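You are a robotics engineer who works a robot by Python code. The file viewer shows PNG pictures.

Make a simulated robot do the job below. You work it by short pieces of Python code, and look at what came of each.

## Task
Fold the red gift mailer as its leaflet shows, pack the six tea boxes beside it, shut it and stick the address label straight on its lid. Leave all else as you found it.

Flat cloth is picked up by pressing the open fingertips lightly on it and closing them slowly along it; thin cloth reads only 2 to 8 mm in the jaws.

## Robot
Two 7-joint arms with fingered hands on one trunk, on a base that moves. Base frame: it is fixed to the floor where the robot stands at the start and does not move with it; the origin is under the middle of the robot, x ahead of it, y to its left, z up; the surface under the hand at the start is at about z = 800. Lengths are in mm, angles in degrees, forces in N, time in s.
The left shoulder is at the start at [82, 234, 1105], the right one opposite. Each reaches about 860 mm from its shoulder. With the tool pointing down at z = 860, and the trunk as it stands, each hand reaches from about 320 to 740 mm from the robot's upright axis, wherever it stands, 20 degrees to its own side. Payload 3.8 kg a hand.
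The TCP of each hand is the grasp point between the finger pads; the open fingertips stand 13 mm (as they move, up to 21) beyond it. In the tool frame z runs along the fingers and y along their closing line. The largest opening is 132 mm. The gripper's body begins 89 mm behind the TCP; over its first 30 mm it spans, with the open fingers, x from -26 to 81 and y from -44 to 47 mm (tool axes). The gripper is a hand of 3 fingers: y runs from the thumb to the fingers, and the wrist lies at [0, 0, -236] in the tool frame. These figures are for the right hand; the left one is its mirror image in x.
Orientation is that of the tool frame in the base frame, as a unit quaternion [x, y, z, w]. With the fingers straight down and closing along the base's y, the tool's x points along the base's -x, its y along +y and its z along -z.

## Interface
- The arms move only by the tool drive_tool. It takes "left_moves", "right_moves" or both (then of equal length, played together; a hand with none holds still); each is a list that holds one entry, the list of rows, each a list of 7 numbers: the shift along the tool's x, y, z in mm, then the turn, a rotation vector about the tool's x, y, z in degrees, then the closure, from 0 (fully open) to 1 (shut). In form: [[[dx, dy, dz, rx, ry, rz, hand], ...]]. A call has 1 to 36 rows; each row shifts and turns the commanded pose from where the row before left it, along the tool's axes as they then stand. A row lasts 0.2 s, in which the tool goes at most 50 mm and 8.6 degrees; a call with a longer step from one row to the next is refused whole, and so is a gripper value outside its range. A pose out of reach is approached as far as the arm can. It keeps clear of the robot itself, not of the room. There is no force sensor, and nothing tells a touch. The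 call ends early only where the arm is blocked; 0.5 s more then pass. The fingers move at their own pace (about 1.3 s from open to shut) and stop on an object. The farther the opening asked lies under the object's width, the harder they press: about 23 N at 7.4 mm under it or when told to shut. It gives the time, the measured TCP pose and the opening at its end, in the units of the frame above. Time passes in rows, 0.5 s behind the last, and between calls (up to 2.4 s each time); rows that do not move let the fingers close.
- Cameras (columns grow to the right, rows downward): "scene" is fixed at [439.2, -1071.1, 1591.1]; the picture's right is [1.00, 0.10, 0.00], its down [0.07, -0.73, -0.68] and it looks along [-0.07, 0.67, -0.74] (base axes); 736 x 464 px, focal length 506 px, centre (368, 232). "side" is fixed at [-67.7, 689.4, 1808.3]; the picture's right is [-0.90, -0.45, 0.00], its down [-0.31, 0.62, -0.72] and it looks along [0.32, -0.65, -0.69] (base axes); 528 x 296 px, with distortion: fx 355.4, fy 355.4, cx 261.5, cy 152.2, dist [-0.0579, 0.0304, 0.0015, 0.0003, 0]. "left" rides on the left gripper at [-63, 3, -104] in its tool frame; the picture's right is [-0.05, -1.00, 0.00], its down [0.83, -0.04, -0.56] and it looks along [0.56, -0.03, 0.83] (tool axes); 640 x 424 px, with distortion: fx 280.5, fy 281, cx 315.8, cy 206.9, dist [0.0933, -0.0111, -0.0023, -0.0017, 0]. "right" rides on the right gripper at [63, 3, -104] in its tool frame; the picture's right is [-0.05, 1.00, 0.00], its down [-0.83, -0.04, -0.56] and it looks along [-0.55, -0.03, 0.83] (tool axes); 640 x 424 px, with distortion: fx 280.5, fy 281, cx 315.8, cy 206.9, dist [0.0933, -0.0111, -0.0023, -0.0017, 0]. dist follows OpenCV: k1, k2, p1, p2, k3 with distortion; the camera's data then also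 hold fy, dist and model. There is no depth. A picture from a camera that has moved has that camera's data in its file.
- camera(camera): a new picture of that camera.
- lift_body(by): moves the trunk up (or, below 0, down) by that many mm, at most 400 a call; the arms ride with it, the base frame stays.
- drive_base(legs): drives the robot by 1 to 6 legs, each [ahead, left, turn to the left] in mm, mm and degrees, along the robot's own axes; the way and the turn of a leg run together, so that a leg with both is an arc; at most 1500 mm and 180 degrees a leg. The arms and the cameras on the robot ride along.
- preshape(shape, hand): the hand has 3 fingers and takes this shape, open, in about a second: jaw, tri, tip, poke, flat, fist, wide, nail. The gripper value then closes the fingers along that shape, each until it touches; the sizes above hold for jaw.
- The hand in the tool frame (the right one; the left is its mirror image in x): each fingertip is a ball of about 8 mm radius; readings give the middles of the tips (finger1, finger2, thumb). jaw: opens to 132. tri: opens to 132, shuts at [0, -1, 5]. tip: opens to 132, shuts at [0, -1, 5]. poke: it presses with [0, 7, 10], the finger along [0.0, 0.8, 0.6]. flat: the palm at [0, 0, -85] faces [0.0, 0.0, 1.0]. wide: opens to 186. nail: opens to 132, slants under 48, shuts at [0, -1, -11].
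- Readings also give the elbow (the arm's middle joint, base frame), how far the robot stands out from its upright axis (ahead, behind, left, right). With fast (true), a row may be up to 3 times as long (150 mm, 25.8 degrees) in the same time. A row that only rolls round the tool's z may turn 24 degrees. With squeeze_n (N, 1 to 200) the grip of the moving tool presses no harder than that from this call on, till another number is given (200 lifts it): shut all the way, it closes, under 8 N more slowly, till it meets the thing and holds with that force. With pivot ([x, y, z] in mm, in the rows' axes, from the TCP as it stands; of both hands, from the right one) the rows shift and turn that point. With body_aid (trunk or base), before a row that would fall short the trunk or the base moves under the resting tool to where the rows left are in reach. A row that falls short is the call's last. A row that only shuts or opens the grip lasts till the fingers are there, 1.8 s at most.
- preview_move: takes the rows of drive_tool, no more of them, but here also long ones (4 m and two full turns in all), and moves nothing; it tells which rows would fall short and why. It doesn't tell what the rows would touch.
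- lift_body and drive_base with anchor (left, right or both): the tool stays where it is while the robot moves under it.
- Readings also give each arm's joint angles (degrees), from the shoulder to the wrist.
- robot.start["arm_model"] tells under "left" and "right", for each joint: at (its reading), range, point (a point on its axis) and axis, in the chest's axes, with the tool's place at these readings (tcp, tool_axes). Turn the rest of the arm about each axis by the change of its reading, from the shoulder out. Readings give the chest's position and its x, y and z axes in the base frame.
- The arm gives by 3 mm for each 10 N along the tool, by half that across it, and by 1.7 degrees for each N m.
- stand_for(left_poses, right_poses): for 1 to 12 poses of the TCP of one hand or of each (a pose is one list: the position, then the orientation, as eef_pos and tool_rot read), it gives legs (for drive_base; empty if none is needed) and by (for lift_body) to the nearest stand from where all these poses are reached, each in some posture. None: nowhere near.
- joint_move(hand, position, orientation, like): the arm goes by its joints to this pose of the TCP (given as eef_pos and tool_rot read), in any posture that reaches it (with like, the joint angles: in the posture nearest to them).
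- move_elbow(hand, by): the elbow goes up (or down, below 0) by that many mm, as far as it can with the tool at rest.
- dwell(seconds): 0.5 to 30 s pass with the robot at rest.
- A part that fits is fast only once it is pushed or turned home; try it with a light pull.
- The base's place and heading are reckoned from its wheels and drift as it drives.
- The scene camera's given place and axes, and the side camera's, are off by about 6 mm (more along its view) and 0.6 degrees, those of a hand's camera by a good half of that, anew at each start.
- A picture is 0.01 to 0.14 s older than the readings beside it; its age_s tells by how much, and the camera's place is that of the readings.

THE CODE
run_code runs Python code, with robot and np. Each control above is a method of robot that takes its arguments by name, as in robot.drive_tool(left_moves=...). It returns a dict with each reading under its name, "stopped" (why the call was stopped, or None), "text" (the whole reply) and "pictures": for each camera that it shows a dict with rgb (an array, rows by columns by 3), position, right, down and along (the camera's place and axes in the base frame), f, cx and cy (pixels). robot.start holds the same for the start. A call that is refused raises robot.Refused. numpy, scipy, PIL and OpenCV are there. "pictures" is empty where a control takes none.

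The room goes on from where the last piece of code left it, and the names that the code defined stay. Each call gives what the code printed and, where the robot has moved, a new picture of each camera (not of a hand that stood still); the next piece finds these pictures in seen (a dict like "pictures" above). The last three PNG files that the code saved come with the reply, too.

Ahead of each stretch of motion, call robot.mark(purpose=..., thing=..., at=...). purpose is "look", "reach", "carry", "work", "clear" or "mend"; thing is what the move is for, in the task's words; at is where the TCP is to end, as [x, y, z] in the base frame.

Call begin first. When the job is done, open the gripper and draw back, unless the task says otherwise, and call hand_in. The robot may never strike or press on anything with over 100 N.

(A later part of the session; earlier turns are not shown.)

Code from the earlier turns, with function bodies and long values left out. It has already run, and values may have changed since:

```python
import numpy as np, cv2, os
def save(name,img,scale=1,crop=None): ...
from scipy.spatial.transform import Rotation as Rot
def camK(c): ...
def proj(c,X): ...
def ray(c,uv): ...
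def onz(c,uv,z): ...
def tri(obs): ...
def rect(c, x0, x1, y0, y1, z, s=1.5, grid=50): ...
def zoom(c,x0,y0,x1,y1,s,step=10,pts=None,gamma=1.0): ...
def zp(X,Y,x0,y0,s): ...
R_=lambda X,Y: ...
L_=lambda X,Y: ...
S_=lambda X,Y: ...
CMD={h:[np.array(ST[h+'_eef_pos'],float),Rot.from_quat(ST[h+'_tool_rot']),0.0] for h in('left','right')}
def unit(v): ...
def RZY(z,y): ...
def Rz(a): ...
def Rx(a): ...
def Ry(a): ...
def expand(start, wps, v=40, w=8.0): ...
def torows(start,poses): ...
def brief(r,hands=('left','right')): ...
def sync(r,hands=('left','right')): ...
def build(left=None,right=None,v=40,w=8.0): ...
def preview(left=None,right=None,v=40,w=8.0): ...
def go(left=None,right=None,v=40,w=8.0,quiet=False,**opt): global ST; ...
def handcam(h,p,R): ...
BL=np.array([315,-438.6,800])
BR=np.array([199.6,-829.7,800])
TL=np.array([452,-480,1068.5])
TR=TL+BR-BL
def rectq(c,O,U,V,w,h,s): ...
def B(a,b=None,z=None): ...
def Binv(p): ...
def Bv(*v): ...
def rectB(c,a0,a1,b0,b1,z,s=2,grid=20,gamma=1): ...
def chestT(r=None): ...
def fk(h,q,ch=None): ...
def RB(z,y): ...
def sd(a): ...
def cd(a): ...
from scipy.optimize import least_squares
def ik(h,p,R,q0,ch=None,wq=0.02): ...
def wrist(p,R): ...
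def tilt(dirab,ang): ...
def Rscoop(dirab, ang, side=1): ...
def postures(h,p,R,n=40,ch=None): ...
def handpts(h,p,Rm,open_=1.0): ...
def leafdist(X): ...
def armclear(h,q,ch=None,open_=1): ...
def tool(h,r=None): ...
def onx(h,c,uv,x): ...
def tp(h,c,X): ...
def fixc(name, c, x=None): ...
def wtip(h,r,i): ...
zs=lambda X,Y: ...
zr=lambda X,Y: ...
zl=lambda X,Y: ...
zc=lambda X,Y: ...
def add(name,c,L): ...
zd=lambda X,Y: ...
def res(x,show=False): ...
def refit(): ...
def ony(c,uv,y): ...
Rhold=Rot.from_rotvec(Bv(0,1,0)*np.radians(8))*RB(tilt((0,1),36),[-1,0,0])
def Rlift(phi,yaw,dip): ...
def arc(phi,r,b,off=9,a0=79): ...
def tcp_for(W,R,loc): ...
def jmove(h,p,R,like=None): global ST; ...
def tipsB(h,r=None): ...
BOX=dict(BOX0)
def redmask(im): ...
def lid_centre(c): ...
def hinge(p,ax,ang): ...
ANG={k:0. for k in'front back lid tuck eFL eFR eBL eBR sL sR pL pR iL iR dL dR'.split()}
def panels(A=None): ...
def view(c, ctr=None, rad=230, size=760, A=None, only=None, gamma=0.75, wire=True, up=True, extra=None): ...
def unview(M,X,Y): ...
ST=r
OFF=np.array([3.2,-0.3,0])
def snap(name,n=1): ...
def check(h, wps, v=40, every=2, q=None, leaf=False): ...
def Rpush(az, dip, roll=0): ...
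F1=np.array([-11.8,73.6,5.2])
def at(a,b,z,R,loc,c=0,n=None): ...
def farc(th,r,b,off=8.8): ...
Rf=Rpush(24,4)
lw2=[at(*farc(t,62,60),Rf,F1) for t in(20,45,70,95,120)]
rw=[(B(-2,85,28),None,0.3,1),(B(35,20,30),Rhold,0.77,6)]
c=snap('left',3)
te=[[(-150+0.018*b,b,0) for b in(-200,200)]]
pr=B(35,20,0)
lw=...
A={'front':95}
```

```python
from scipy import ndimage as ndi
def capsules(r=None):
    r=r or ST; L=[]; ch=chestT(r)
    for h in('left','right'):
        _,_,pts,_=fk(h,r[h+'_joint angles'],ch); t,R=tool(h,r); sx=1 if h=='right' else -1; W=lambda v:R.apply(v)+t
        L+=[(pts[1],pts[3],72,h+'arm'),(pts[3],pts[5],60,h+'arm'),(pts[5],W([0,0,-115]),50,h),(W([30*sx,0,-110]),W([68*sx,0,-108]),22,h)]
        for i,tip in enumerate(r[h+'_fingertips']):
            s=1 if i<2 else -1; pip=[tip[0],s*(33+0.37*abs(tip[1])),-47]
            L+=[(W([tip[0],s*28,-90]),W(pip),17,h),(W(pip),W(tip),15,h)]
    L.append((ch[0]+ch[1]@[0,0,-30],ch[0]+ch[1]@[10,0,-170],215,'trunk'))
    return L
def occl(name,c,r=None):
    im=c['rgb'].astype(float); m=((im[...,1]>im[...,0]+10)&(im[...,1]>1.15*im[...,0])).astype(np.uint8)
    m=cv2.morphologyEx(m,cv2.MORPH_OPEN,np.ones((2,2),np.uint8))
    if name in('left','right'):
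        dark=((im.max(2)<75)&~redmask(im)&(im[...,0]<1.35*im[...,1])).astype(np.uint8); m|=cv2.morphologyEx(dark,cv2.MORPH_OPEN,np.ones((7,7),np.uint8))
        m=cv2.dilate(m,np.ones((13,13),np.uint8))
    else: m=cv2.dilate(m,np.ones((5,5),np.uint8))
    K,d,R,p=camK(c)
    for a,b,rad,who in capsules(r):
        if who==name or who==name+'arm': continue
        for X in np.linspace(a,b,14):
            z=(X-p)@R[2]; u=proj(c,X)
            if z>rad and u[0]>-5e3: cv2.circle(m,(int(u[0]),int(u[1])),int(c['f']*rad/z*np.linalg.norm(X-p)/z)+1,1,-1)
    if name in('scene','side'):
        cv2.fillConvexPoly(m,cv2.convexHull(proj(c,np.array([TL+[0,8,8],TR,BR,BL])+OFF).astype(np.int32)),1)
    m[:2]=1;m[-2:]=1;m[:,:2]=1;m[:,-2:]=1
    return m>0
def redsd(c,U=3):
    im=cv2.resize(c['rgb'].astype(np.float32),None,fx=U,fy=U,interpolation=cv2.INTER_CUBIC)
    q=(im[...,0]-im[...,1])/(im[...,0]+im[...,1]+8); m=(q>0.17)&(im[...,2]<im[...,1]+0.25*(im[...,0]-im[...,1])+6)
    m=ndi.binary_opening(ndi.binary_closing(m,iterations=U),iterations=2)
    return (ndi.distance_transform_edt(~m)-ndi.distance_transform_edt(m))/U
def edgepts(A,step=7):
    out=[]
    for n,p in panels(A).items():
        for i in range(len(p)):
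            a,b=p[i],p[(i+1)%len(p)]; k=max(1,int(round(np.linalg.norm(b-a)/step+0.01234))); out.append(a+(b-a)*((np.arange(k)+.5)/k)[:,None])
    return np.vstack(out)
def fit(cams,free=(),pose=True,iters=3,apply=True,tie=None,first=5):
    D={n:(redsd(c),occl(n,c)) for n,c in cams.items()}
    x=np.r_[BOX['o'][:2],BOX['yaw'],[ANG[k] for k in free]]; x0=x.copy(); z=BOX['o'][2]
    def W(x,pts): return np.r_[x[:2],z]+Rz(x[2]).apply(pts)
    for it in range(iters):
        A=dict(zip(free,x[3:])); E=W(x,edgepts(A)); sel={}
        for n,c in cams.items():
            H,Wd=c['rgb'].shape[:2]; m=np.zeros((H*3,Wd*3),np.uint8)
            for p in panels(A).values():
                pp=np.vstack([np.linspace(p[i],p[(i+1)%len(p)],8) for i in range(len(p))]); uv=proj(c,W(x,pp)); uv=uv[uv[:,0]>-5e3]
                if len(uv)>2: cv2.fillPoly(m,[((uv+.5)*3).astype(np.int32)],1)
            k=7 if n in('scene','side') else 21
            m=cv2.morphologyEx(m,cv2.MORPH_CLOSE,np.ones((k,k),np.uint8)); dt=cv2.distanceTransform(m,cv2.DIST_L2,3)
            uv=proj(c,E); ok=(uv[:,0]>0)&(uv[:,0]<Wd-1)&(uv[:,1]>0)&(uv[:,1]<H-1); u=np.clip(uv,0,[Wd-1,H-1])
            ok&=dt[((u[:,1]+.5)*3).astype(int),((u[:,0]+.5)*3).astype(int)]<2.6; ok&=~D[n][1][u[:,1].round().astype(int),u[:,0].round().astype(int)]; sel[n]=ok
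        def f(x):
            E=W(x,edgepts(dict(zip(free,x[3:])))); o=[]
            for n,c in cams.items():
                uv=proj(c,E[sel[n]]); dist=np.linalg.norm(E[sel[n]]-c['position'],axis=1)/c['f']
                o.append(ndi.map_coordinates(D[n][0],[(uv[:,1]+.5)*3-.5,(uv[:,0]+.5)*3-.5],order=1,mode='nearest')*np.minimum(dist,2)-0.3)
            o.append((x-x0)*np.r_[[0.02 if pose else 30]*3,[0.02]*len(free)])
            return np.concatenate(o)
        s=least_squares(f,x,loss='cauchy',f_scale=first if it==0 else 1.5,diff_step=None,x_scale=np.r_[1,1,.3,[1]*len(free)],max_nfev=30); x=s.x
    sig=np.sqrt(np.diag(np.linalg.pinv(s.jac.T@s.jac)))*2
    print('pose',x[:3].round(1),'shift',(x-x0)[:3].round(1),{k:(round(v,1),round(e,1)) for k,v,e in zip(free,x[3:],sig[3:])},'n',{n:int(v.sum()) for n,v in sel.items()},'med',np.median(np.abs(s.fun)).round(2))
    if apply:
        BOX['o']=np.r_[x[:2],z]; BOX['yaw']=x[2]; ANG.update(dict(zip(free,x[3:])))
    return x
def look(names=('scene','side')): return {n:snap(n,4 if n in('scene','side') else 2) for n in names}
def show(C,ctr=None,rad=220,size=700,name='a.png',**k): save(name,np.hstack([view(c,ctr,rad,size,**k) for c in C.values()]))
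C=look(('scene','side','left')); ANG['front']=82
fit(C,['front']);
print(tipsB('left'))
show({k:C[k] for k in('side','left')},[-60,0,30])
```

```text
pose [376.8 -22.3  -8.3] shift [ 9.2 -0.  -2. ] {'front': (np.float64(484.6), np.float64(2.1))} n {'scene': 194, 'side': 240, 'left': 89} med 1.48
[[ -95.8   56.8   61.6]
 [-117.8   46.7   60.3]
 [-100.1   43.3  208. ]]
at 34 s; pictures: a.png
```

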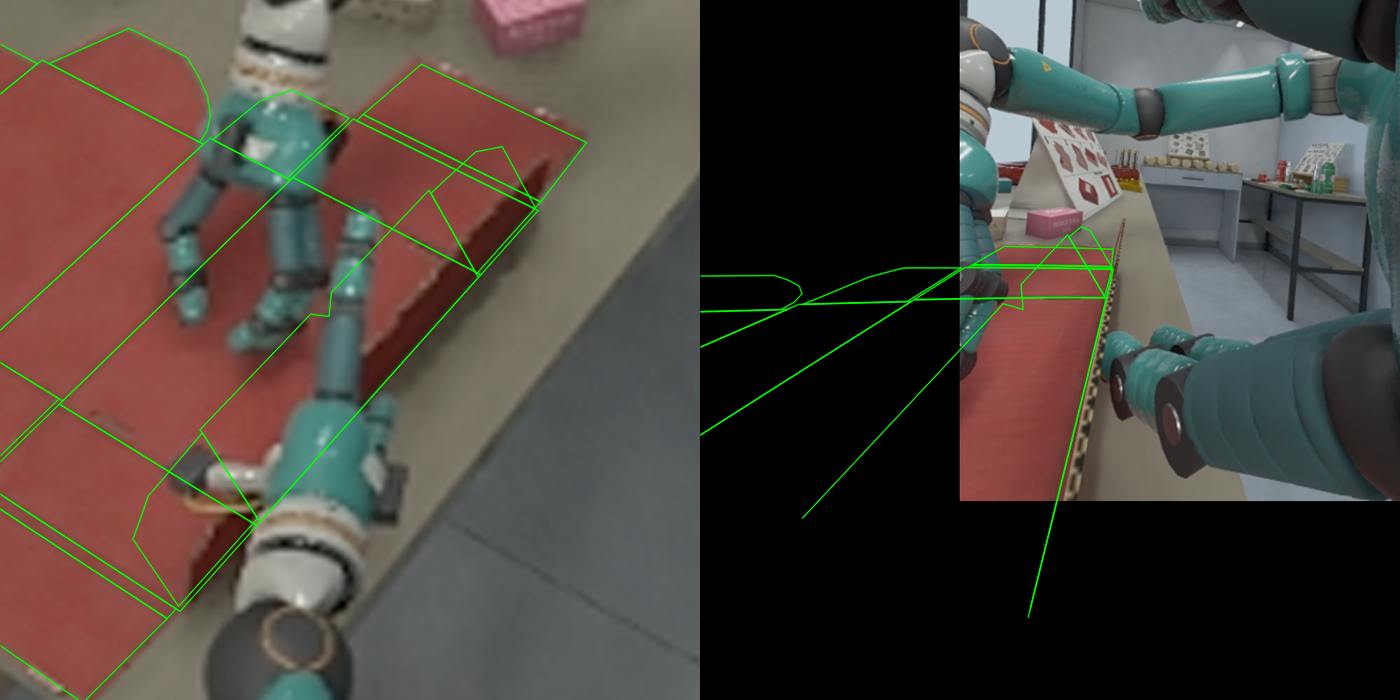

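```python
import inspect
_ls=least_squares
def least_squares(f,x,**k):
    if k.get('loss')=='cauchy':
        w=np.r_[25,25,6,[10]*(len(x)-3)]; k['bounds']=(x-w,x+w)
    return _ls(f,x,**k)
ANG['front']=82
Rf=Rpush(24,4)
r=go(left=[at(*farc(100,60,57),Rf,F1,0,3)])
ANG['front']=100; C=look(); fit(C,['front']); print(tipsB('left')); im1=view(C['side'],[-60,0,30],200,600)
r=go(left=[at(*farc(55,60,57),Rf,F1,0,4)])
ANG['front']=80; C=look(); fit(C,['front']); print(tipsB('left'))
save('a.png',np.hstack([im1,view(C['side'],[-60,0,30],200,600)]))
```

```text
left pos [297.   44.3 936.8] err [-0.3  2.2 -0.9] rot err [ 0.1  0.6 -0.2] w 131.4 J [44.7, 69.3, -35.5, 127.3, -43.2, 15.6, -72.2] elb [60.7, 513.2, 965.3]
t 35.4 stopped None
pose [386.9 -24.4  -9.5] shift [10.1 -2.1 -1.2] {'front': (np.float64(83.2), np.float64(2.4))} n {'scene': 195, 'side': 246} med 1.28
[[ -89.2   57.6   60.7]
 [-111.5   47.8   60.7]
 [ -94.    44.2  208.4]]
left pos [266.9  49.9 920.3] err [ 0.9  1.3 -0.9] rot err [0.1 0.2 0. ] w 131.6 J [36.7, 69.0, -32.5, 130.9, -44.2, 15.1, -76.2] elb [30.8, 518.4, 955.9]
t 36.7 stopped None
pose [387.  -24.8  -9.4] shift [ 0.1 -0.4  0.1] {'front': (np.float64(65.8), np.float64(3.0))} n {'scene': 199, 'side': 287} med 1.68
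[[-120.1   58.9   43. ]
 [-141.6   49.    44.1]
 [-125.1   45.4  191.9]]
at 37 s; pictures: scene, left, side, a.png
```

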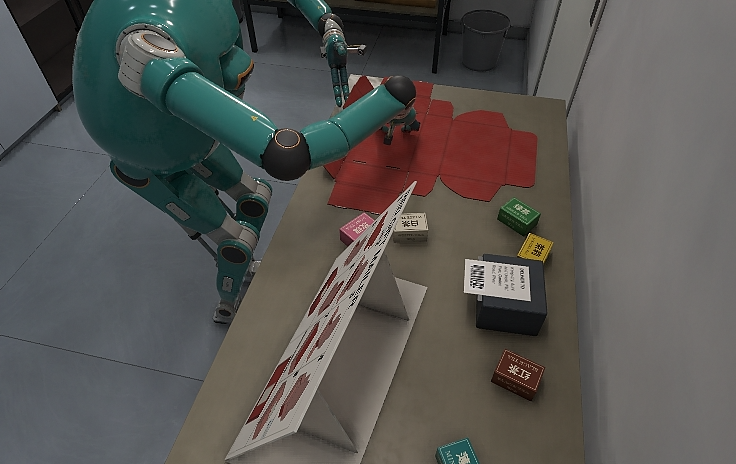

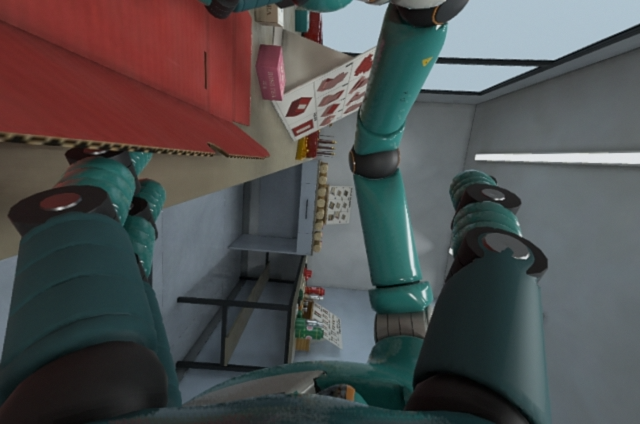

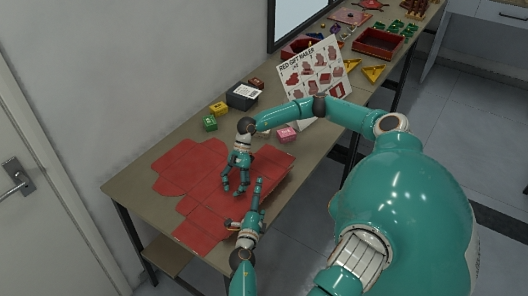

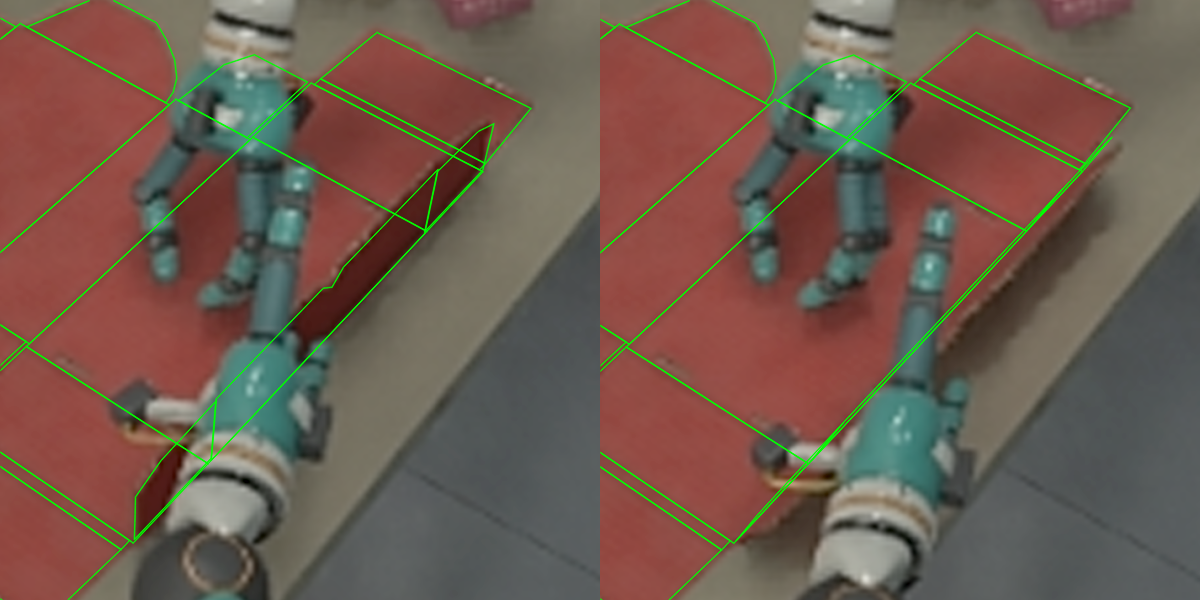

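```python
c=snap('left',3)
def angle_from(c,uv,panel,key,i,j,lo=-20,hi=190):
    # crease angle at which the edge i-j of the panel runs through the pixel
    p,v=ray(c,uv); best=[]
    for t in np.arange(lo,hi,0.25):
        q=B(panels({key:t})[panel]); d=q[j]-q[i]; n=np.cross(v,d); best.append((abs((q[i]-p)@unit(n)),t))
    b=np.array(best); k=[i for i in range(1,len(b)-1) if b[i,0]<=b[i-1,0] and b[i,0]<b[i+1,0] and b[i,0]<1]
    return b[k,1]
for uv in[(0,139),(100,147),(190,152)]: print(angle_from(c,uv,'front','front',1,5))
ANG['front']=55
save('a.png',np.hstack([view(c,[-115,30,40],90,700,gamma=0.6),view(snap('right',3),[-60,20,30],110,700,gamma=0.6)]))
print(ST['right_fingertips'],tipsB('right'),Binv(ST['right_eef_pos']),Binv(CMD['right'][0]))
```

```text
[55.25]
[55.5]
[56.25]
[[12.1, 22.1, 5.1], [-11.9, 22.9, 6.1], [0.1, -23.8, 4.8]] [[-7.2 13.7 10.7]
 [-7.1 33.6 24.1]
 [38.8 25.5 11.7]] [15.9015188  21.58899741 18.85340797] [14.40795628 21.11183828 15.75340797]
at 37 s; pictures: a.png
```

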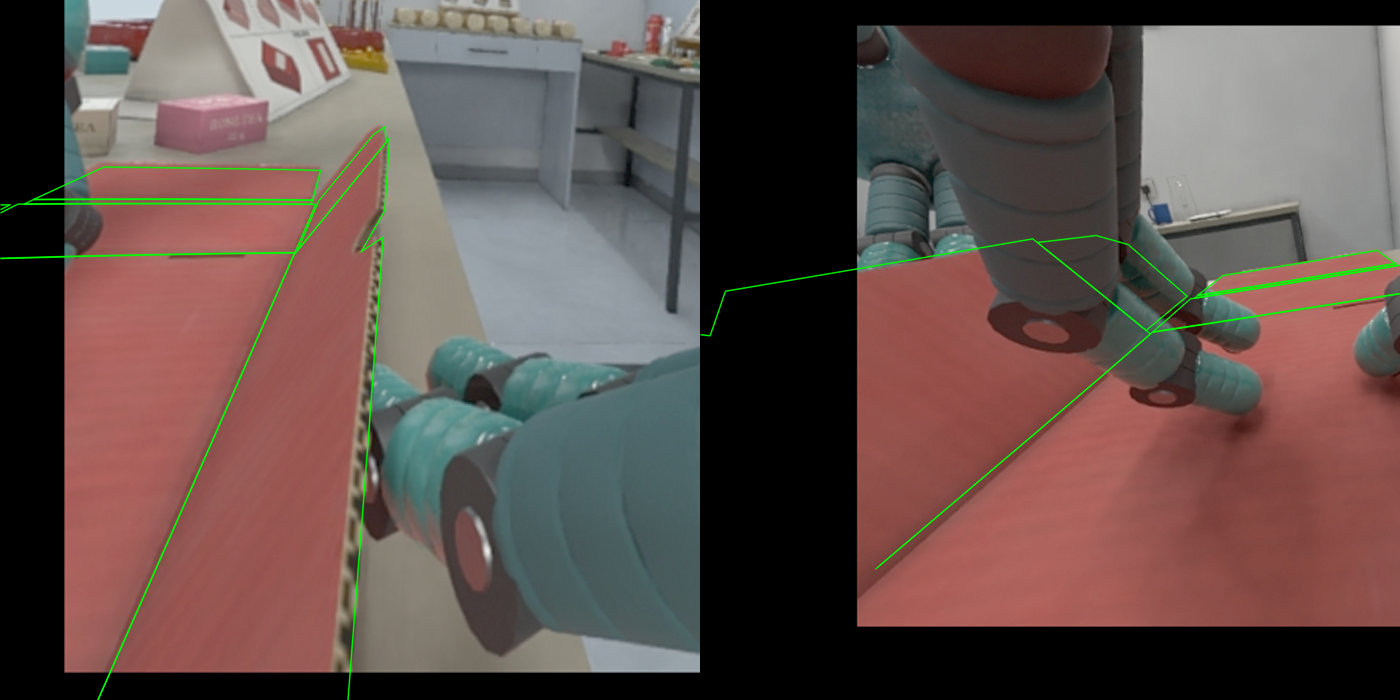

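```python
Rf=Rpush(24,4)
r=go(left=[at(*farc(22,66,57),Rf,F1,0,3)])
c=snap('left',3); print(tipsB('left'))
ANG['front']=45
save('a.png',np.hstack([view(c,[-115,30,40],90,600,gamma=0.6),view(snap('side',4),[-60,0,30],200,600)]))
```

```text
left pos [243.9  52.5 891.9] err [ 0.6  0.6 -1.7] rot err [0.1 0.1 0. ] w 131.6 J [30.1, 66.6, -31.5, 130.9, -43.3, 17.5, -83.3] elb [7.2, 520.4, 937.4]
t 37.8 stopped None
[[-143.1   57.5   14.6]
 [-164.7   48.    15.7]
 [-148.5   44.1  163.5]]
at 38 s; pictures: scene, left, side, a.png
```

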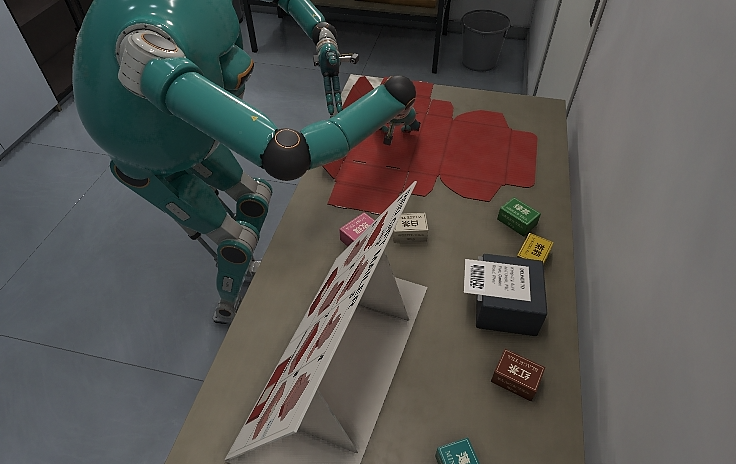

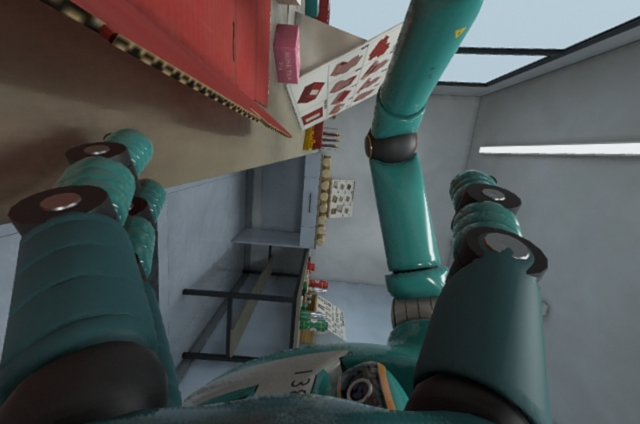

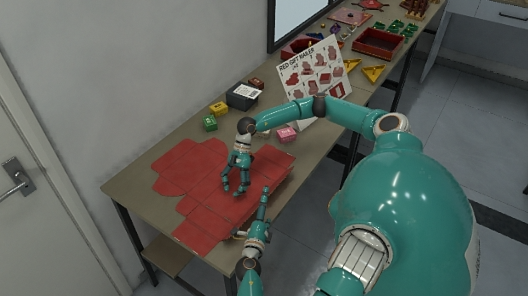

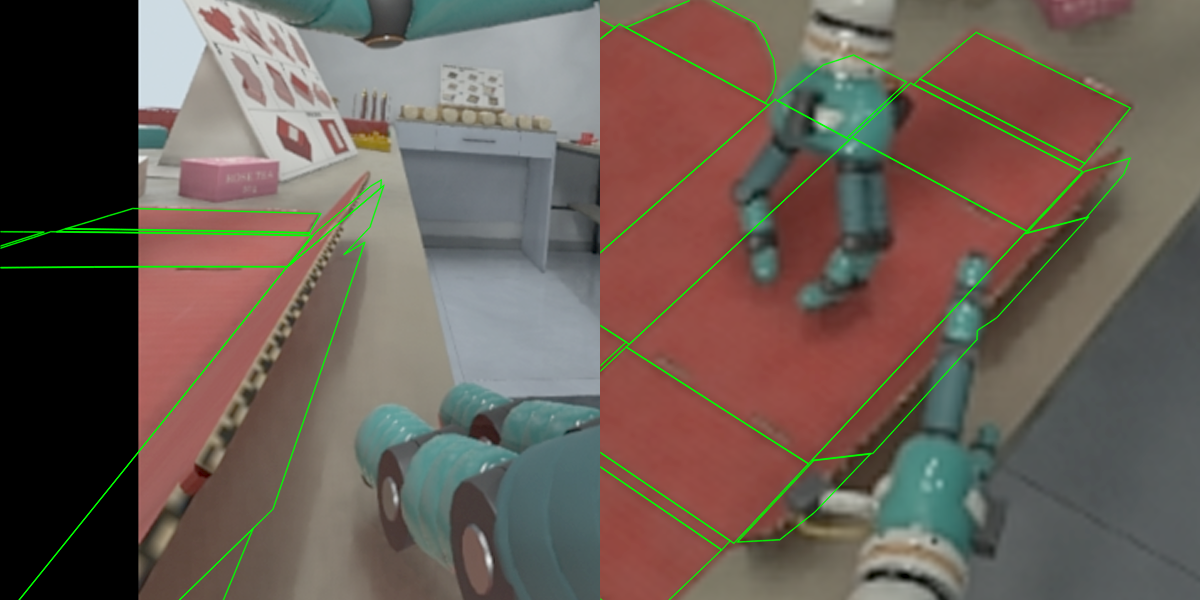

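```python
ANG['front']=55.5; TH=2.0; BOX['o'][2]=802.0
def wall_angle(tip,a0=-79,sgn=-1,off=9):
    u=sgn*(tip[0]-a0); z=tip[2]-1; return np.degrees(np.arctan2(z,u)+np.arcsin(off/np.hypot(u,z)))
Rf=Rpush(24,4)
Rhold=Rot.from_rotvec(Bv(0,1,0)*np.radians(8))*RB(tilt((0,1),36),[-1,0,0])
robot.mark(purpose='work',thing='red gift mailer (over-bend the front wall)',at=at(*farc(120,62,38),Rf,F1)[0].tolist())
rw=[(B(18,22,25),None,None,1),(B(36,28,25),Rhold,None,2),(B(36,28,10),None,None,3)]
lw=[at(*farc(30,64,50),Rf,F1,0,2),at(*farc(48,62,38),Rf,F1,0,4)]+[at(*farc(t,62,38),Rf,F1,0,1) for t in(60,72,84,95,105,113,120)]
r=go(left=lw,right=rw)
ANG['front']=118; C=look(); fit(C,['front']); print(tipsB('left'),wall_angle(tipsB('left')[0]),ST['left_fingertips'],tipsB('right'),ST['right_fingertips'])
show(C,[-60,0,30],200,600)
```

```text
left pos [324.   19.7 933.4] err [-2.9  0.9 -1.3] rot err [0.2 1.  0.1] w 132.0 J [53.2, 65.2, -41.8, 120.9, -43.5, 16.2, -71.4] elb [95.4, 493.5, 962.5]
right pos [429.2  -2.3 821.4] err [2.1 0.8 9.4] rot err [ 0.5 -0.4 -0.3] w 27.9 J [88.5, 47.1, -60.5, 83.1, -79.4, 61.3, 58.8] elb [232.2, -366.5, 1017.8]
t 40.9 stopped None
pose [386.9 -23.7  -9.7] shift [-0.1  1.1 -0.3] {'front': (np.float64(108.8), np.float64(1.6))} n {'scene': 192, 'side': 243} med 1.25
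[[-59.3  36.5  59.4]
 [-81.3  27.3  57.8]
 [-63.8  23.7 205.6]] 117.03738253607055 [[-12.0, 71.6, 5.8], [11.8, 73.6, 5.3], [-0.3, -74.8, 4.3]] [[15.1 21.9 10.3]
 [15.7 41.4 24.7]
 [61.8 30.7 12.2]] [[12.3, 21.6, 5.9], [-11.9, 22.9, 6.1], [0.4, -24.4, 4.6]]
at 41 s; pictures: scene, right, left, side, a.png
```

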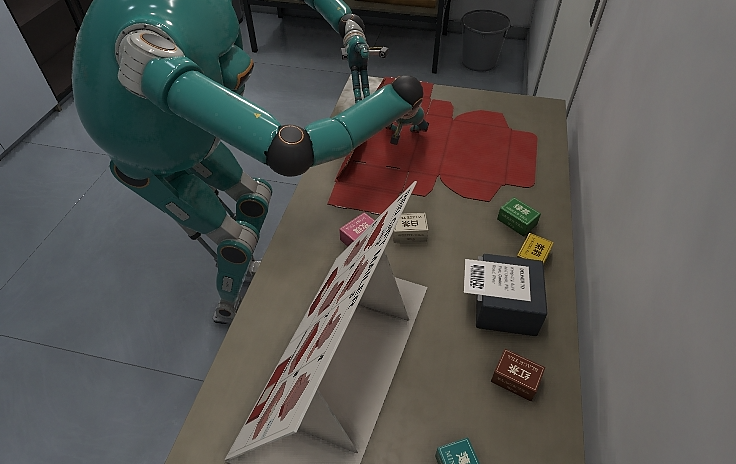

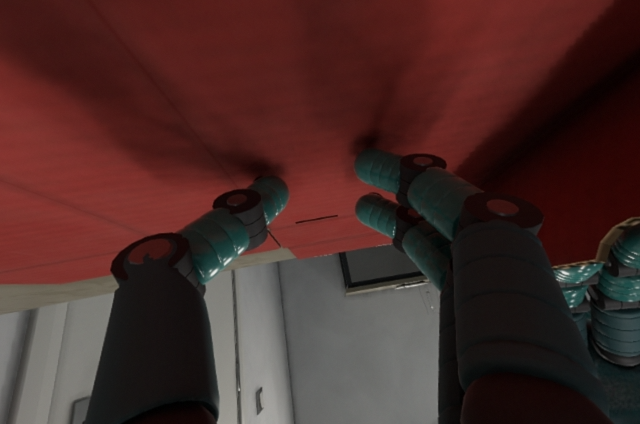

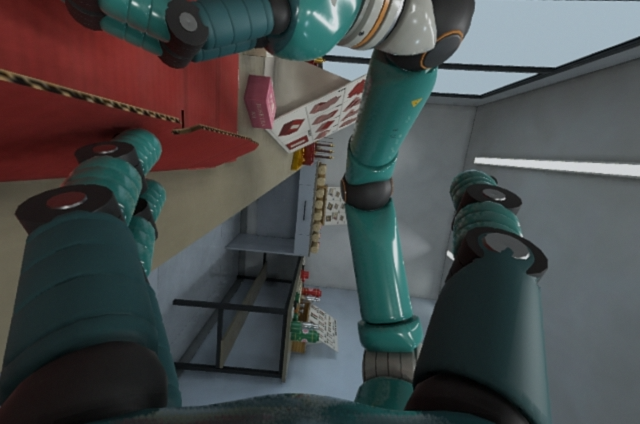

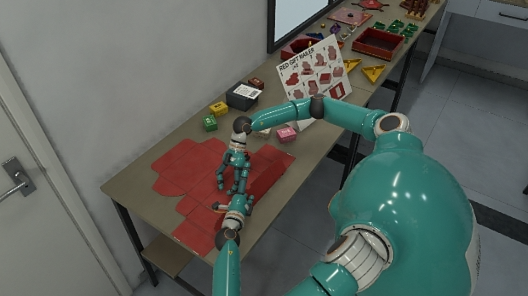

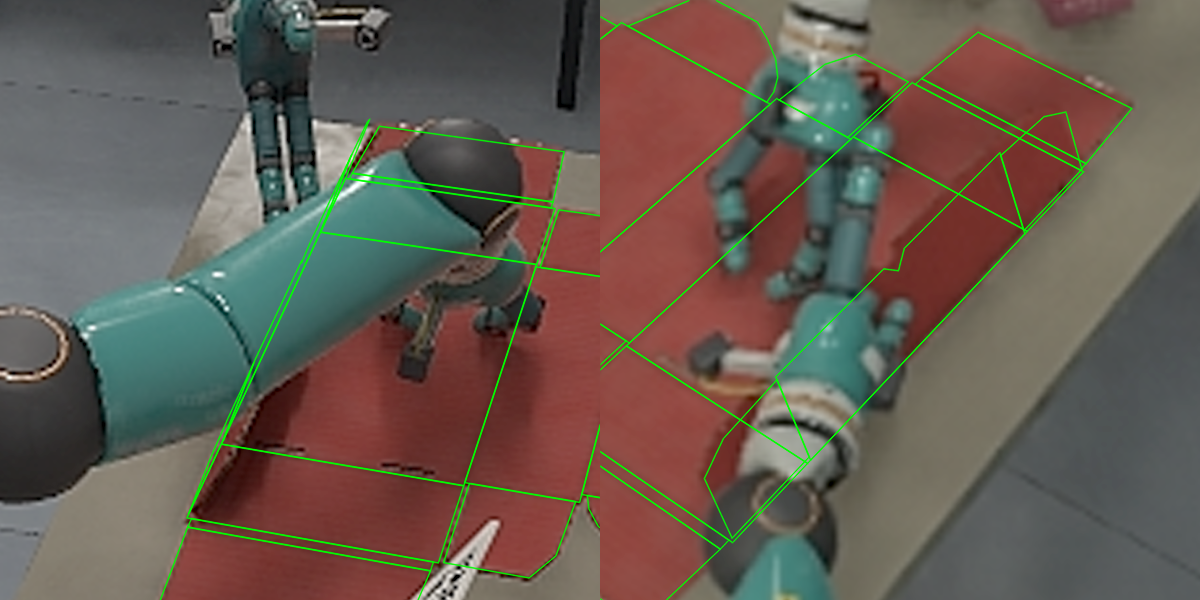

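```python
c=snap('left',2)
for uv in[(0,73),(100,100),(175,120)]: print(angle_from(c,uv,'front','front',1,5))
robot.mark(purpose='clear',thing='red gift mailer (front wall)',at=at(*farc(70,62,38),Rf,F1)[0].tolist())
r=go(left=[at(*farc(95,62,40),Rf,F1,0,2),at(*farc(68,62,45),Rf,F1,0,2)])
c=snap('left',3); ANG['front']=86
save('a.png',view(c,[-85,30,50],90,600,gamma=0.6))
```

```text
[118.25]
[118.5]
[118.5]
left pos [273.4  36.9 928.7] err [-0.8  0.7 -2.1] rot err [0.1 0.1 0. ] w 131.9 J [42.6, 69.2, -36.6, 130.0, -43.9, 13.8, -74.5] elb [52.1, 513.6, 960.7]
t 42.7 stopped None
at 43 s; pictures: scene, left, side, a.png
```

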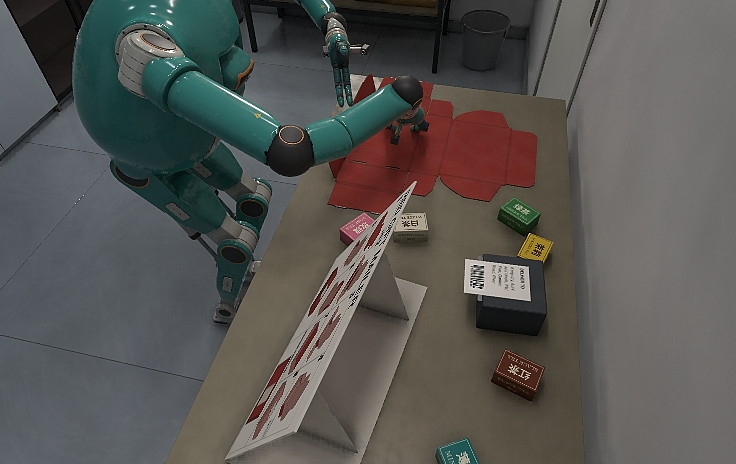

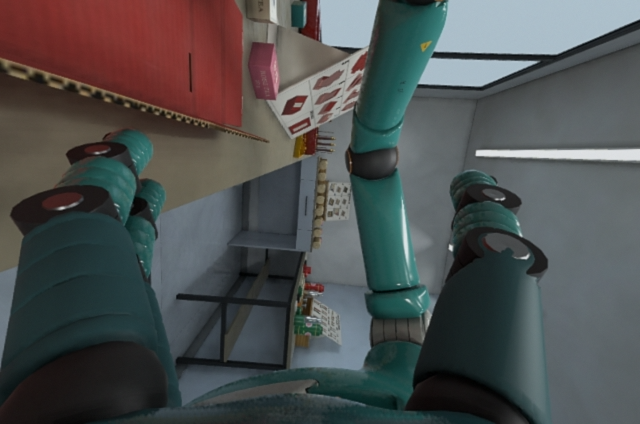

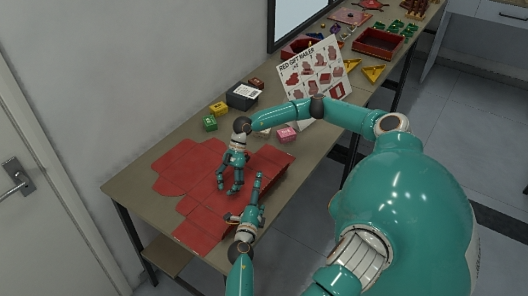

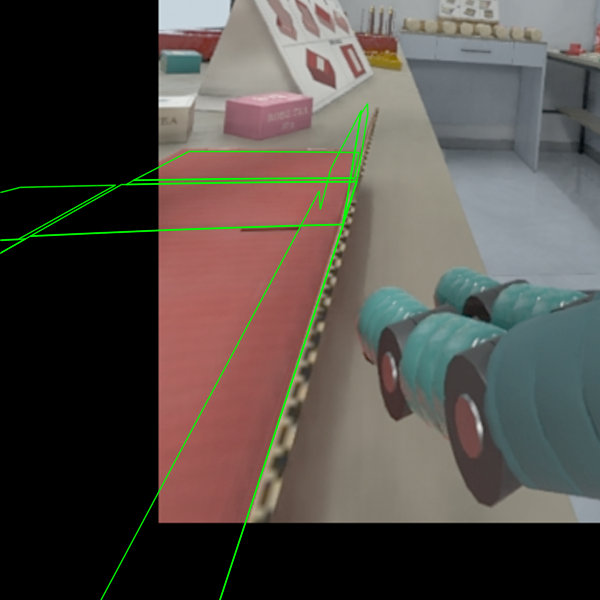

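```python
for uv in[(0,66),(100,94),(180,117)]: print(angle_from(c,uv,'front','front',1,5))
```

```text
[76.]
[76.5]
[76.75]
at 43 s; pictures: none, as the robot has not moved
```

```python
ANG['front']=76.4
robot.mark(purpose='work',thing='red gift mailer (over-bend the front wall)',at=at(*farc(135.5,62,38),Rf,F1)[0].tolist())
r=go(left=[at(*farc(t,62,38),Rf,F1,0,1) for t in(80,95,108,120,130,135.5)])
c1=snap('left',2); print(tipsB('left'),wall_angle(tipsB('left')[0],off=11.5))
robot.mark(purpose='clear',thing='red gift mailer (front wall)',at=at(*farc(74,62,45),Rf,F1)[0].tolist())
r=go(left=[at(*farc(t,62,40),Rf,F1,0,1) for t in(120,103,86,74)])
c=snap('left',3)
ANG['front']=135; im1=view(c1,[-55,30,50],90,600,gamma=0.6); ANG['front']=88
save('a.png',np.hstack([im1,view(c,[-85,30,50],90,600,gamma=0.6)]))
```

```text
left pos [339.4  19.2 925.3] err [-2.1  1.5 -1.1] rot err [ 0.1  1.  -0.1] w 131.6 J [53.5, 62.5, -41.1, 117.1, -44.2, 18.8, -71.9] elb [98.0, 482.7, 952.1]
t 44.4 stopped None
[[-43.4  38.8  50.4]
 [-66.   29.3  49.7]
 [-48.6  25.9 197.5]] 136.6646969985193
left pos [279.5  30.  932.3] err [ 0.4 -0.3 -1.5] rot err [0.1 0.1 0.2] w 132.0 J [45.2, 68.9, -38.4, 129.5, -45.3, 12.9, -72.3] elb [62.1, 511.9, 961.4]
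t 45.7 stopped None
at 46 s; pictures: scene, left, side, a.png
```

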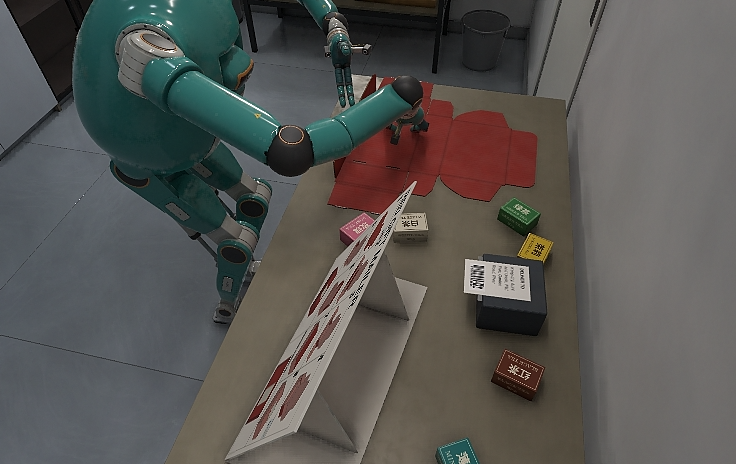

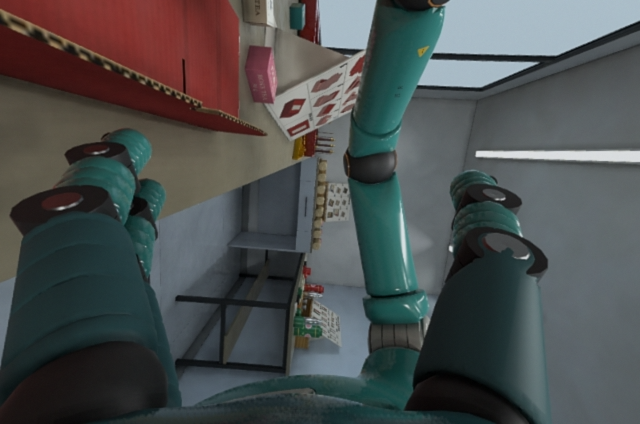

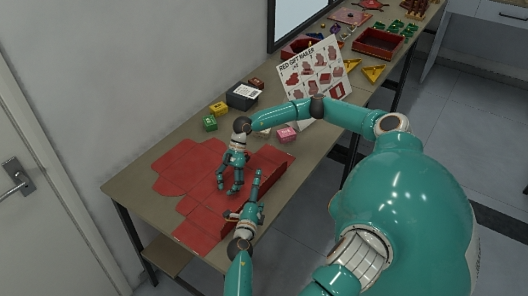

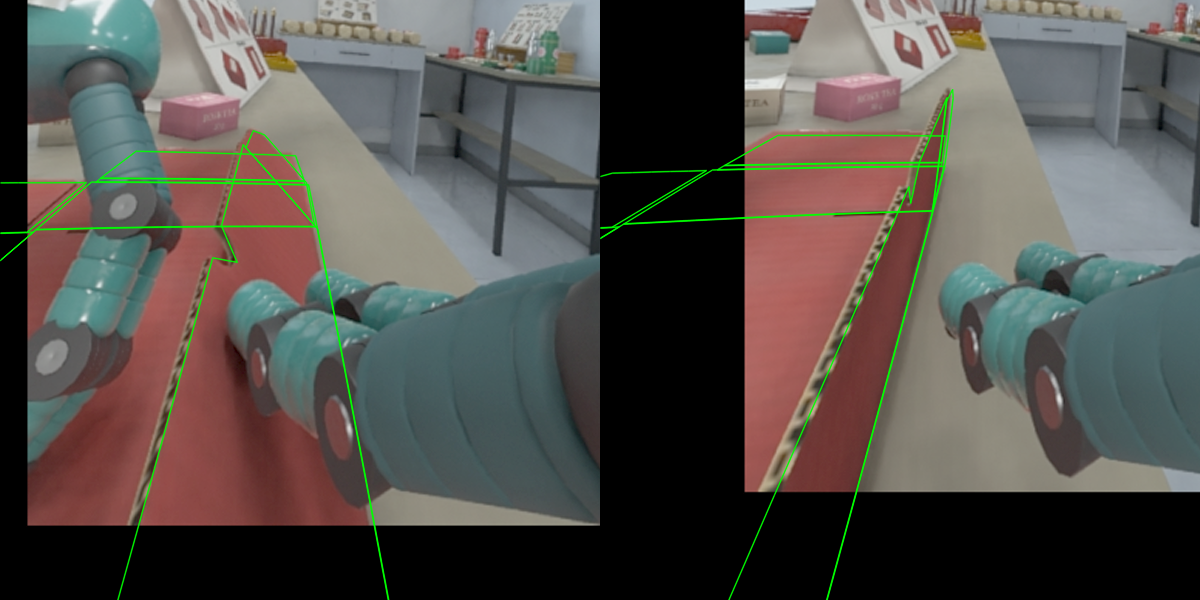

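```python
ANG['front']=89
from matplotlib.path import Path as _P
```

```text
Traceback (most recent call last):
  File "code42", line 3, in <module>
    from matplotlib.path import Path as _P
ModuleNotFoundError: No module named 'matplotlib'
at 46 s; pictures: none, as the robot has not moved
```

```python
ANG['front']=89
def tipy(c): w=132*(1-c); return max(4.5,w/2+8) if c<0.97 else 4.5
def spheres(h,c):
    sx=1 if h=='right' else -1; ty=tipy(c); f=(ty-4.5)/69.5; S=[];N=[]
    for nm,x,s in(('f1',12*sx,1),('f2',-12*sx,1),('th',0,-1)):
        J=[(s*ty,5,8.3),(s*(17+51*f),-18,10.5),(s*(34+21*f),-47,12),(s*30,-89,13.5)]
        for k in range(3):
            for t in np.linspace(0,1,5)[:-1] if k<2 else np.linspace(0,1,6):
                y,z,r_=np.array(J[k])*(1-t)+np.array(J[k+1])*t; S.append((x,y,z,r_)); N.append(nm+('tip' if k==0 and t==0 else 'dmp'[k]))
    for y in(-30,-15,0,15,30):
        for x in(-11,11):
            for z in(-101,-118,-134): S.append((x,y,z,16));N.append('palm')
    for z in range(-160,-240,-15): S.append((0,0,z,43));N.append('wrist')
    for x,y,z,r_ in[(40,3,-113,11),(55,3,-112,11),(68,-5,-106,15),(68,11,-106,15)]: S.append((x*sx,y,z,r_));N.append('cam')
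    for y in(-12,12): S.append((-35*sx,y,-120,12));N.append('block')
    return np.array(S),N
def polydist(X,Pn):
    n=unit(sum(np.cross(Pn[i]-Pn[0],Pn[i+1]-Pn[0]) for i in range(1,len(Pn)-1))); u=unit(Pn[1]-Pn[0]); v=np.cross(n,u)
    q=np.stack([(Pn-Pn[0])@u,(Pn-Pn[0])@v],1).astype(np.float32); Y=X-Pn[0]
    d2=np.array([max(0,-cv2.pointPolygonTest(q,(float(a),float(b)),True)) for a,b in zip(Y@u,Y@v)])
    return np.hypot(d2,Y@n)
TCORN=np.array([251.1,270.3,802.]); TYAW=-7.5
def tabledist(W):
    q=Rz(-TYAW).apply(W-TCORN-OFF); d=np.stack([-q[:,0],q[:,1],q[:,2]],1)
    return np.where((d<0).all(1),d.max(1),np.linalg.norm(np.maximum(d,0),axis=1))
OBJ={}
def clear(h,p,R,c,A=None,lim=6):
    S,N=spheres(h,c); W=R.apply(S[:,:3])+p; X=Binv(W); out={}
    D={n:polydist(X,Pn)-1 for n,Pn in panels(A).items()}; D['table']=tabledist(W)
    for n,(o,yaw,half) in OBJ.items():
        d=np.abs(Rz(-yaw).apply(W-o))-half; D[n]=np.where((d<0).all(1),d.max(1),np.linalg.norm(np.maximum(d,0),axis=1))
    for n,d in D.items():
        d=d-S[:,3]; i=d.argmin()
        if d[i]<lim: out[n]=f'{N[i]} {d[i]:.0f}'
    return out
BOXA=dict(BOX); BOXB={'o':np.array([312.9,167.7,802.]),'yaw':BOX['yaw']}
BOX=dict(BOXB)
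def Rstraddle(side,pitch): return Rot.from_rotvec(Bv(0,1,0)*np.radians(-pitch))*RB(tilt((0,1),side),[-1,0,0])
Rcl=Rstraddle(15,18); TH60=np.array([0,-38,6.]); c60=1-60/132
hold=at(-39,55,10,Rcl,TH60,c60); print('hold tcp',Binv(hold[0]).round(),wrist(hold[0],Rcl).round())
for t in(120,132): print(t,clear('right',hold[0],Rcl,c60,{'back':t},10))
F2C=np.array([12,4.5,4.])
def Rback(th,gam,beta,rollth=None):
    n=np.array([-sd(th),0,cd(th)]); e=np.array([cd(th),0,sd(th)])
    w=cd(gam)*(cd(beta)*np.array([0,1,0])+sd(beta)*e)+sd(gam)*n
    rt=th if rollth is None else rollth; x=np.array([-sd(rt),0,cd(rt)]); z=-w
    return RB(z,np.cross(z,x))
def barc(th,r,b,off=9.3): return (79+r*cd(th)+off*sd(th),b,1+r*sd(th)-off*cd(th))
path=[(0,30,-12),(15,30,-3),(30,28,7),(45,24,17),(60,17,28),(75,7,36),(90,-4,40),(105,-12,38),(120,-18,33),(132,-22,28)]
q=ST['left_joint angles']
for th,g,be in path:
    R=Rback(th,g,be,min(th,100)); w_=at(*barc(th,63,112),R,F2C,1)
    q,e=ik('left',w_[0],R,q); print(th,q.round().astype(int),round(e,1),wrist(w_[0],R).round(),clear('left',w_[0],R,1,{'back':th,'eBL':max(0,g+6) }))
q,e=ik('right',hold[0],Rcl,ST['right_joint angles']); print(q.round(),e,fk('right',q)[2][3].round())
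BOX=dict(BOXA)
```

```text
hold tcp [-77.  53.   4.] [ 166.  185. 1023.]
120 {'base': 'thtip 1', 'front': 'thp 4', 'table': 'thtip 3'}
132 {'base': 'thtip 1', 'front': 'thp 4', 'tuck': 'wrist -16', 'table': 'thtip 3'}
0 [ 76  56 -55  38 -38  83 -14] 0.1 [467. 468. 903.] {'back': 'f2d -6', 'lid': 'f2tip 4', 'eBL': 'f2p -9', 'dL': 'thm 0', 'table': 'f2tip 4'}
15 [ 77  55 -52  36 -39  86 -31] 0.0 [474. 471. 914.] {'back': 'f2d -6', 'lid': 'f2tip 4', 'eBL': 'f2m -6', 'dL': 'thm -6', 'table': 'f2tip 6'}
30 [ 79  54 -50  35 -41  90 -47] 0.0 [480. 471. 930.] {'back': 'f2d -5', 'lid': 'f2tip 4', 'eBL': 'f2d -5', 'dL': 'thm -12'}
45 [ 80  56 -49  37 -43  92 -62] 0.0 [484. 468. 952.] {'back': 'f2d -4', 'lid': 'f2tip 4', 'eBL': 'f2d -4', 'dL': 'thp -13'}
60 [ 81  58 -49  42 -47  94 -74] 0.0 [489. 458. 980.] {'back': 'f2d -3', 'lid': 'f2d 4', 'eBL': 'f2d -3', 'dL': 'thp -13'}
75 [ 82  60 -49  48 -50  95 -84] 0.0 [ 487.  446. 1006.] {'back': 'f2d -1', 'lid': 'f2d 4', 'eBL': 'f2d -2', 'dL': 'palm -14'}
90 [ 81  63 -48  56 -52  94 -92] 0.0 [ 477.  436. 1023.] {'back': 'f2d -0', 'lid': 'f2d 4', 'eBL': 'f2d -0', 'dL': 'palm 1'}
105 [ 76  67 -45  64 -51  91 -97] 0.0 [ 454.  441. 1023.] {'back': 'f2tip -0', 'lid': 'f2tip 4', 'eBL': 'f2d 0'}
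120 [ 70  71 -42  70 -48  87 -98] 0.0 [ 431.  452. 1012.] {'back': 'f2tip -0', 'lid': 'f2tip 4', 'eBL': 'f2d 0'}
132 [ 66  72 -41  73 -45  84 -99] 0.0 [415. 460. 999.] {'back': 'f2tip -0', 'lid': 'f2tip 4', 'eBL': 'f2d 0'}
[ 107.    3.  -78.   90. -124.   84.  118.] 0.016624486583450036 [ 235. -106. 1036.]
at 46 s; pictures: none, as the robot has not moved
```

```python
BOX=dict(BOXB); Rb0=Rback(0,30,-12); wait=at(130,215,52,Rb0,F2C,1,9); BOX=dict(BOXA)
Rp=Rstraddle(15,0)
lw=[at(-135,180,90,Rf,F1,0.2,4),(wait[0]+[-110,15,50],Rf*Rot.from_rotvec((Rf.inv()*Rb0).as_rotvec()*0.55),0.7,7),wait[:3]+(6,)]
rw=[(B(34,28,32),None,0.77,1),(B(10,32,85),Rstraddle(28,0),0.72,3),(B(-45,45,104),Rstraddle(18,0),0.68,3),(B(-79,53,92),Rp,0.68,2),(B(-79,55,40),Rp,0.68,3)]
for h,w_ in(('left',lw),('right',rw)):
    for i,(p,R,c) in enumerate(expand(CMD[h],w_)):
        x=clear(h,p,R,c)
        if x: print(h,i,x)
q=check('left',lw,every=3); q=check('right',rw,every=3)
```

```text
0 [ 36  71 -27 129 -40  20 -76] err 0.0 elb [ 28 525 966] wr [218 294 958] 
3 [ 14  73   3 123 -29  42 -81] err 0.0 elb [-48 546 979] wr [213 402 982] 
6 [ 15  81   1 106 -22  54 -70] err 0.0 elb [ -37  556 1020] wr [251 486 982] 
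9 [ 30  82 -12  82 -25  71 -53] err 0.0 elb [   6  550 1029] wr [300 569 981] 
12 [ 53  75 -27  60 -36  85 -33] err 0.0 elb [  78  521 1014] wr [367 588 977] 
15 [ 79  59 -41  22 -49 101 -24] err 0.1 elb [ 186  437 1020] wr [446 576 969] 
16 [ 87  55 -59  11 -39 102 -23] err 12.0 elb [ 210  407 1029] wr [457 565 969] 
0 [ 90  48 -60  85 -79  63  61] err 0.0 elb [ 232 -368 1024] wr [ 429 -143 1023] 
3 [ 99  50 -63  96 -88  68  76] err 0.0 elb [ 241 -365 1071] wr [ 383 -103 1096] 
6 [107  45 -67 102 -89  77  89] err 0.0 elb [ 255 -330 1102] wr [ 338  -44 1131] 
9 [106  42 -70 105 -93  78  96] err 0.0 elb [ 260 -313 1092] wr [ 308  -18 1105] 
11 [103  41 -72 105 -96  75  96] err 0.0 elb [ 259 -312 1073] wr [ 308  -17 1070]
at 46 s; pictures: none, as the robot has not moved
```

```python
robot.mark(purpose='reach',thing='red gift mailer (pinch the front wall)',at=B(-79,53,100).tolist())
mid=(np.array([345,255,925.]),Rf*Rot.from_rotvec((Rf.inv()*Rb0).as_rotvec()*0.6),0.75,7)
lw=[at(-135,170,90,Rf,F1,0.2,4),mid]
rw=[(B(34,28,32),None,0.77,1),(B(10,32,85),Rstraddle(28,0),0.72,3),(B(-45,45,106),Rstraddle(18,0),0.68,4),(B(-79,53,104),Rp,0.68,3)]
for h,w_ in(('left',lw),('right',rw)):
    for i,(p,R,c) in enumerate(expand(CMD[h],w_)):
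        x=clear(h,p,R,c)
        if x: print(h,i,x)
r=go(left=lw,right=rw)
CA=look(('right','left')); CF=look(); fit(CF,[]); BOXA=dict(BOX)
r=robot.drive_base(legs=[[0,130,0]],anchor='right'); ST=r; print(r['robot x, y, heading'],r['chest position']); sync(r)
CB=look(('right','left'))
save('a.png',np.hstack([view(CA['right'],[-20,60,10],140,700),view(CB['right'],[-20,60,10],140,700)]))
```

```text
left pos [345.7 255.4 922.6] err [ 0.7  0.4 -2.4] rot err [ 0.2 -0.1  0. ] w 36.5 J [38.1, 91.5, -25.2, 101.8, -20.9, 52.5, -38.0] elb [19.7, 554.0, 1080.8]
right pos [319.7  41.4 905.6] err [ 1.8 -0.4 -0.4] rot err [ 0.2 -0.  -0.2] w 41.3 J [108.8, 43.1, -68.2, 105.7, -89.6, 79.4, 96.5] elb [261.8, -313.8, 1109.5]
t 48.5 stopped None
code34:32: RuntimeWarning: divide by zero encountered in divide
  q=(im[...,0]-im[...,1])/(im[...,0]+im[...,1]+8); m=(q>0.17)&(im[...,2]<im[...,1]+0.25*(im[...,0]-im[...,1])+6)
pose [386.3 -24.   -9.5] shift [-0.5 -0.3  0.1] {} n {'scene': 263, 'side': 264} med 1.35
[-139.9, 126.1, -0.0] [-99.1, 124.9, 1094.5]
at 52 s; pictures: scene, right, left, side, a.png
```

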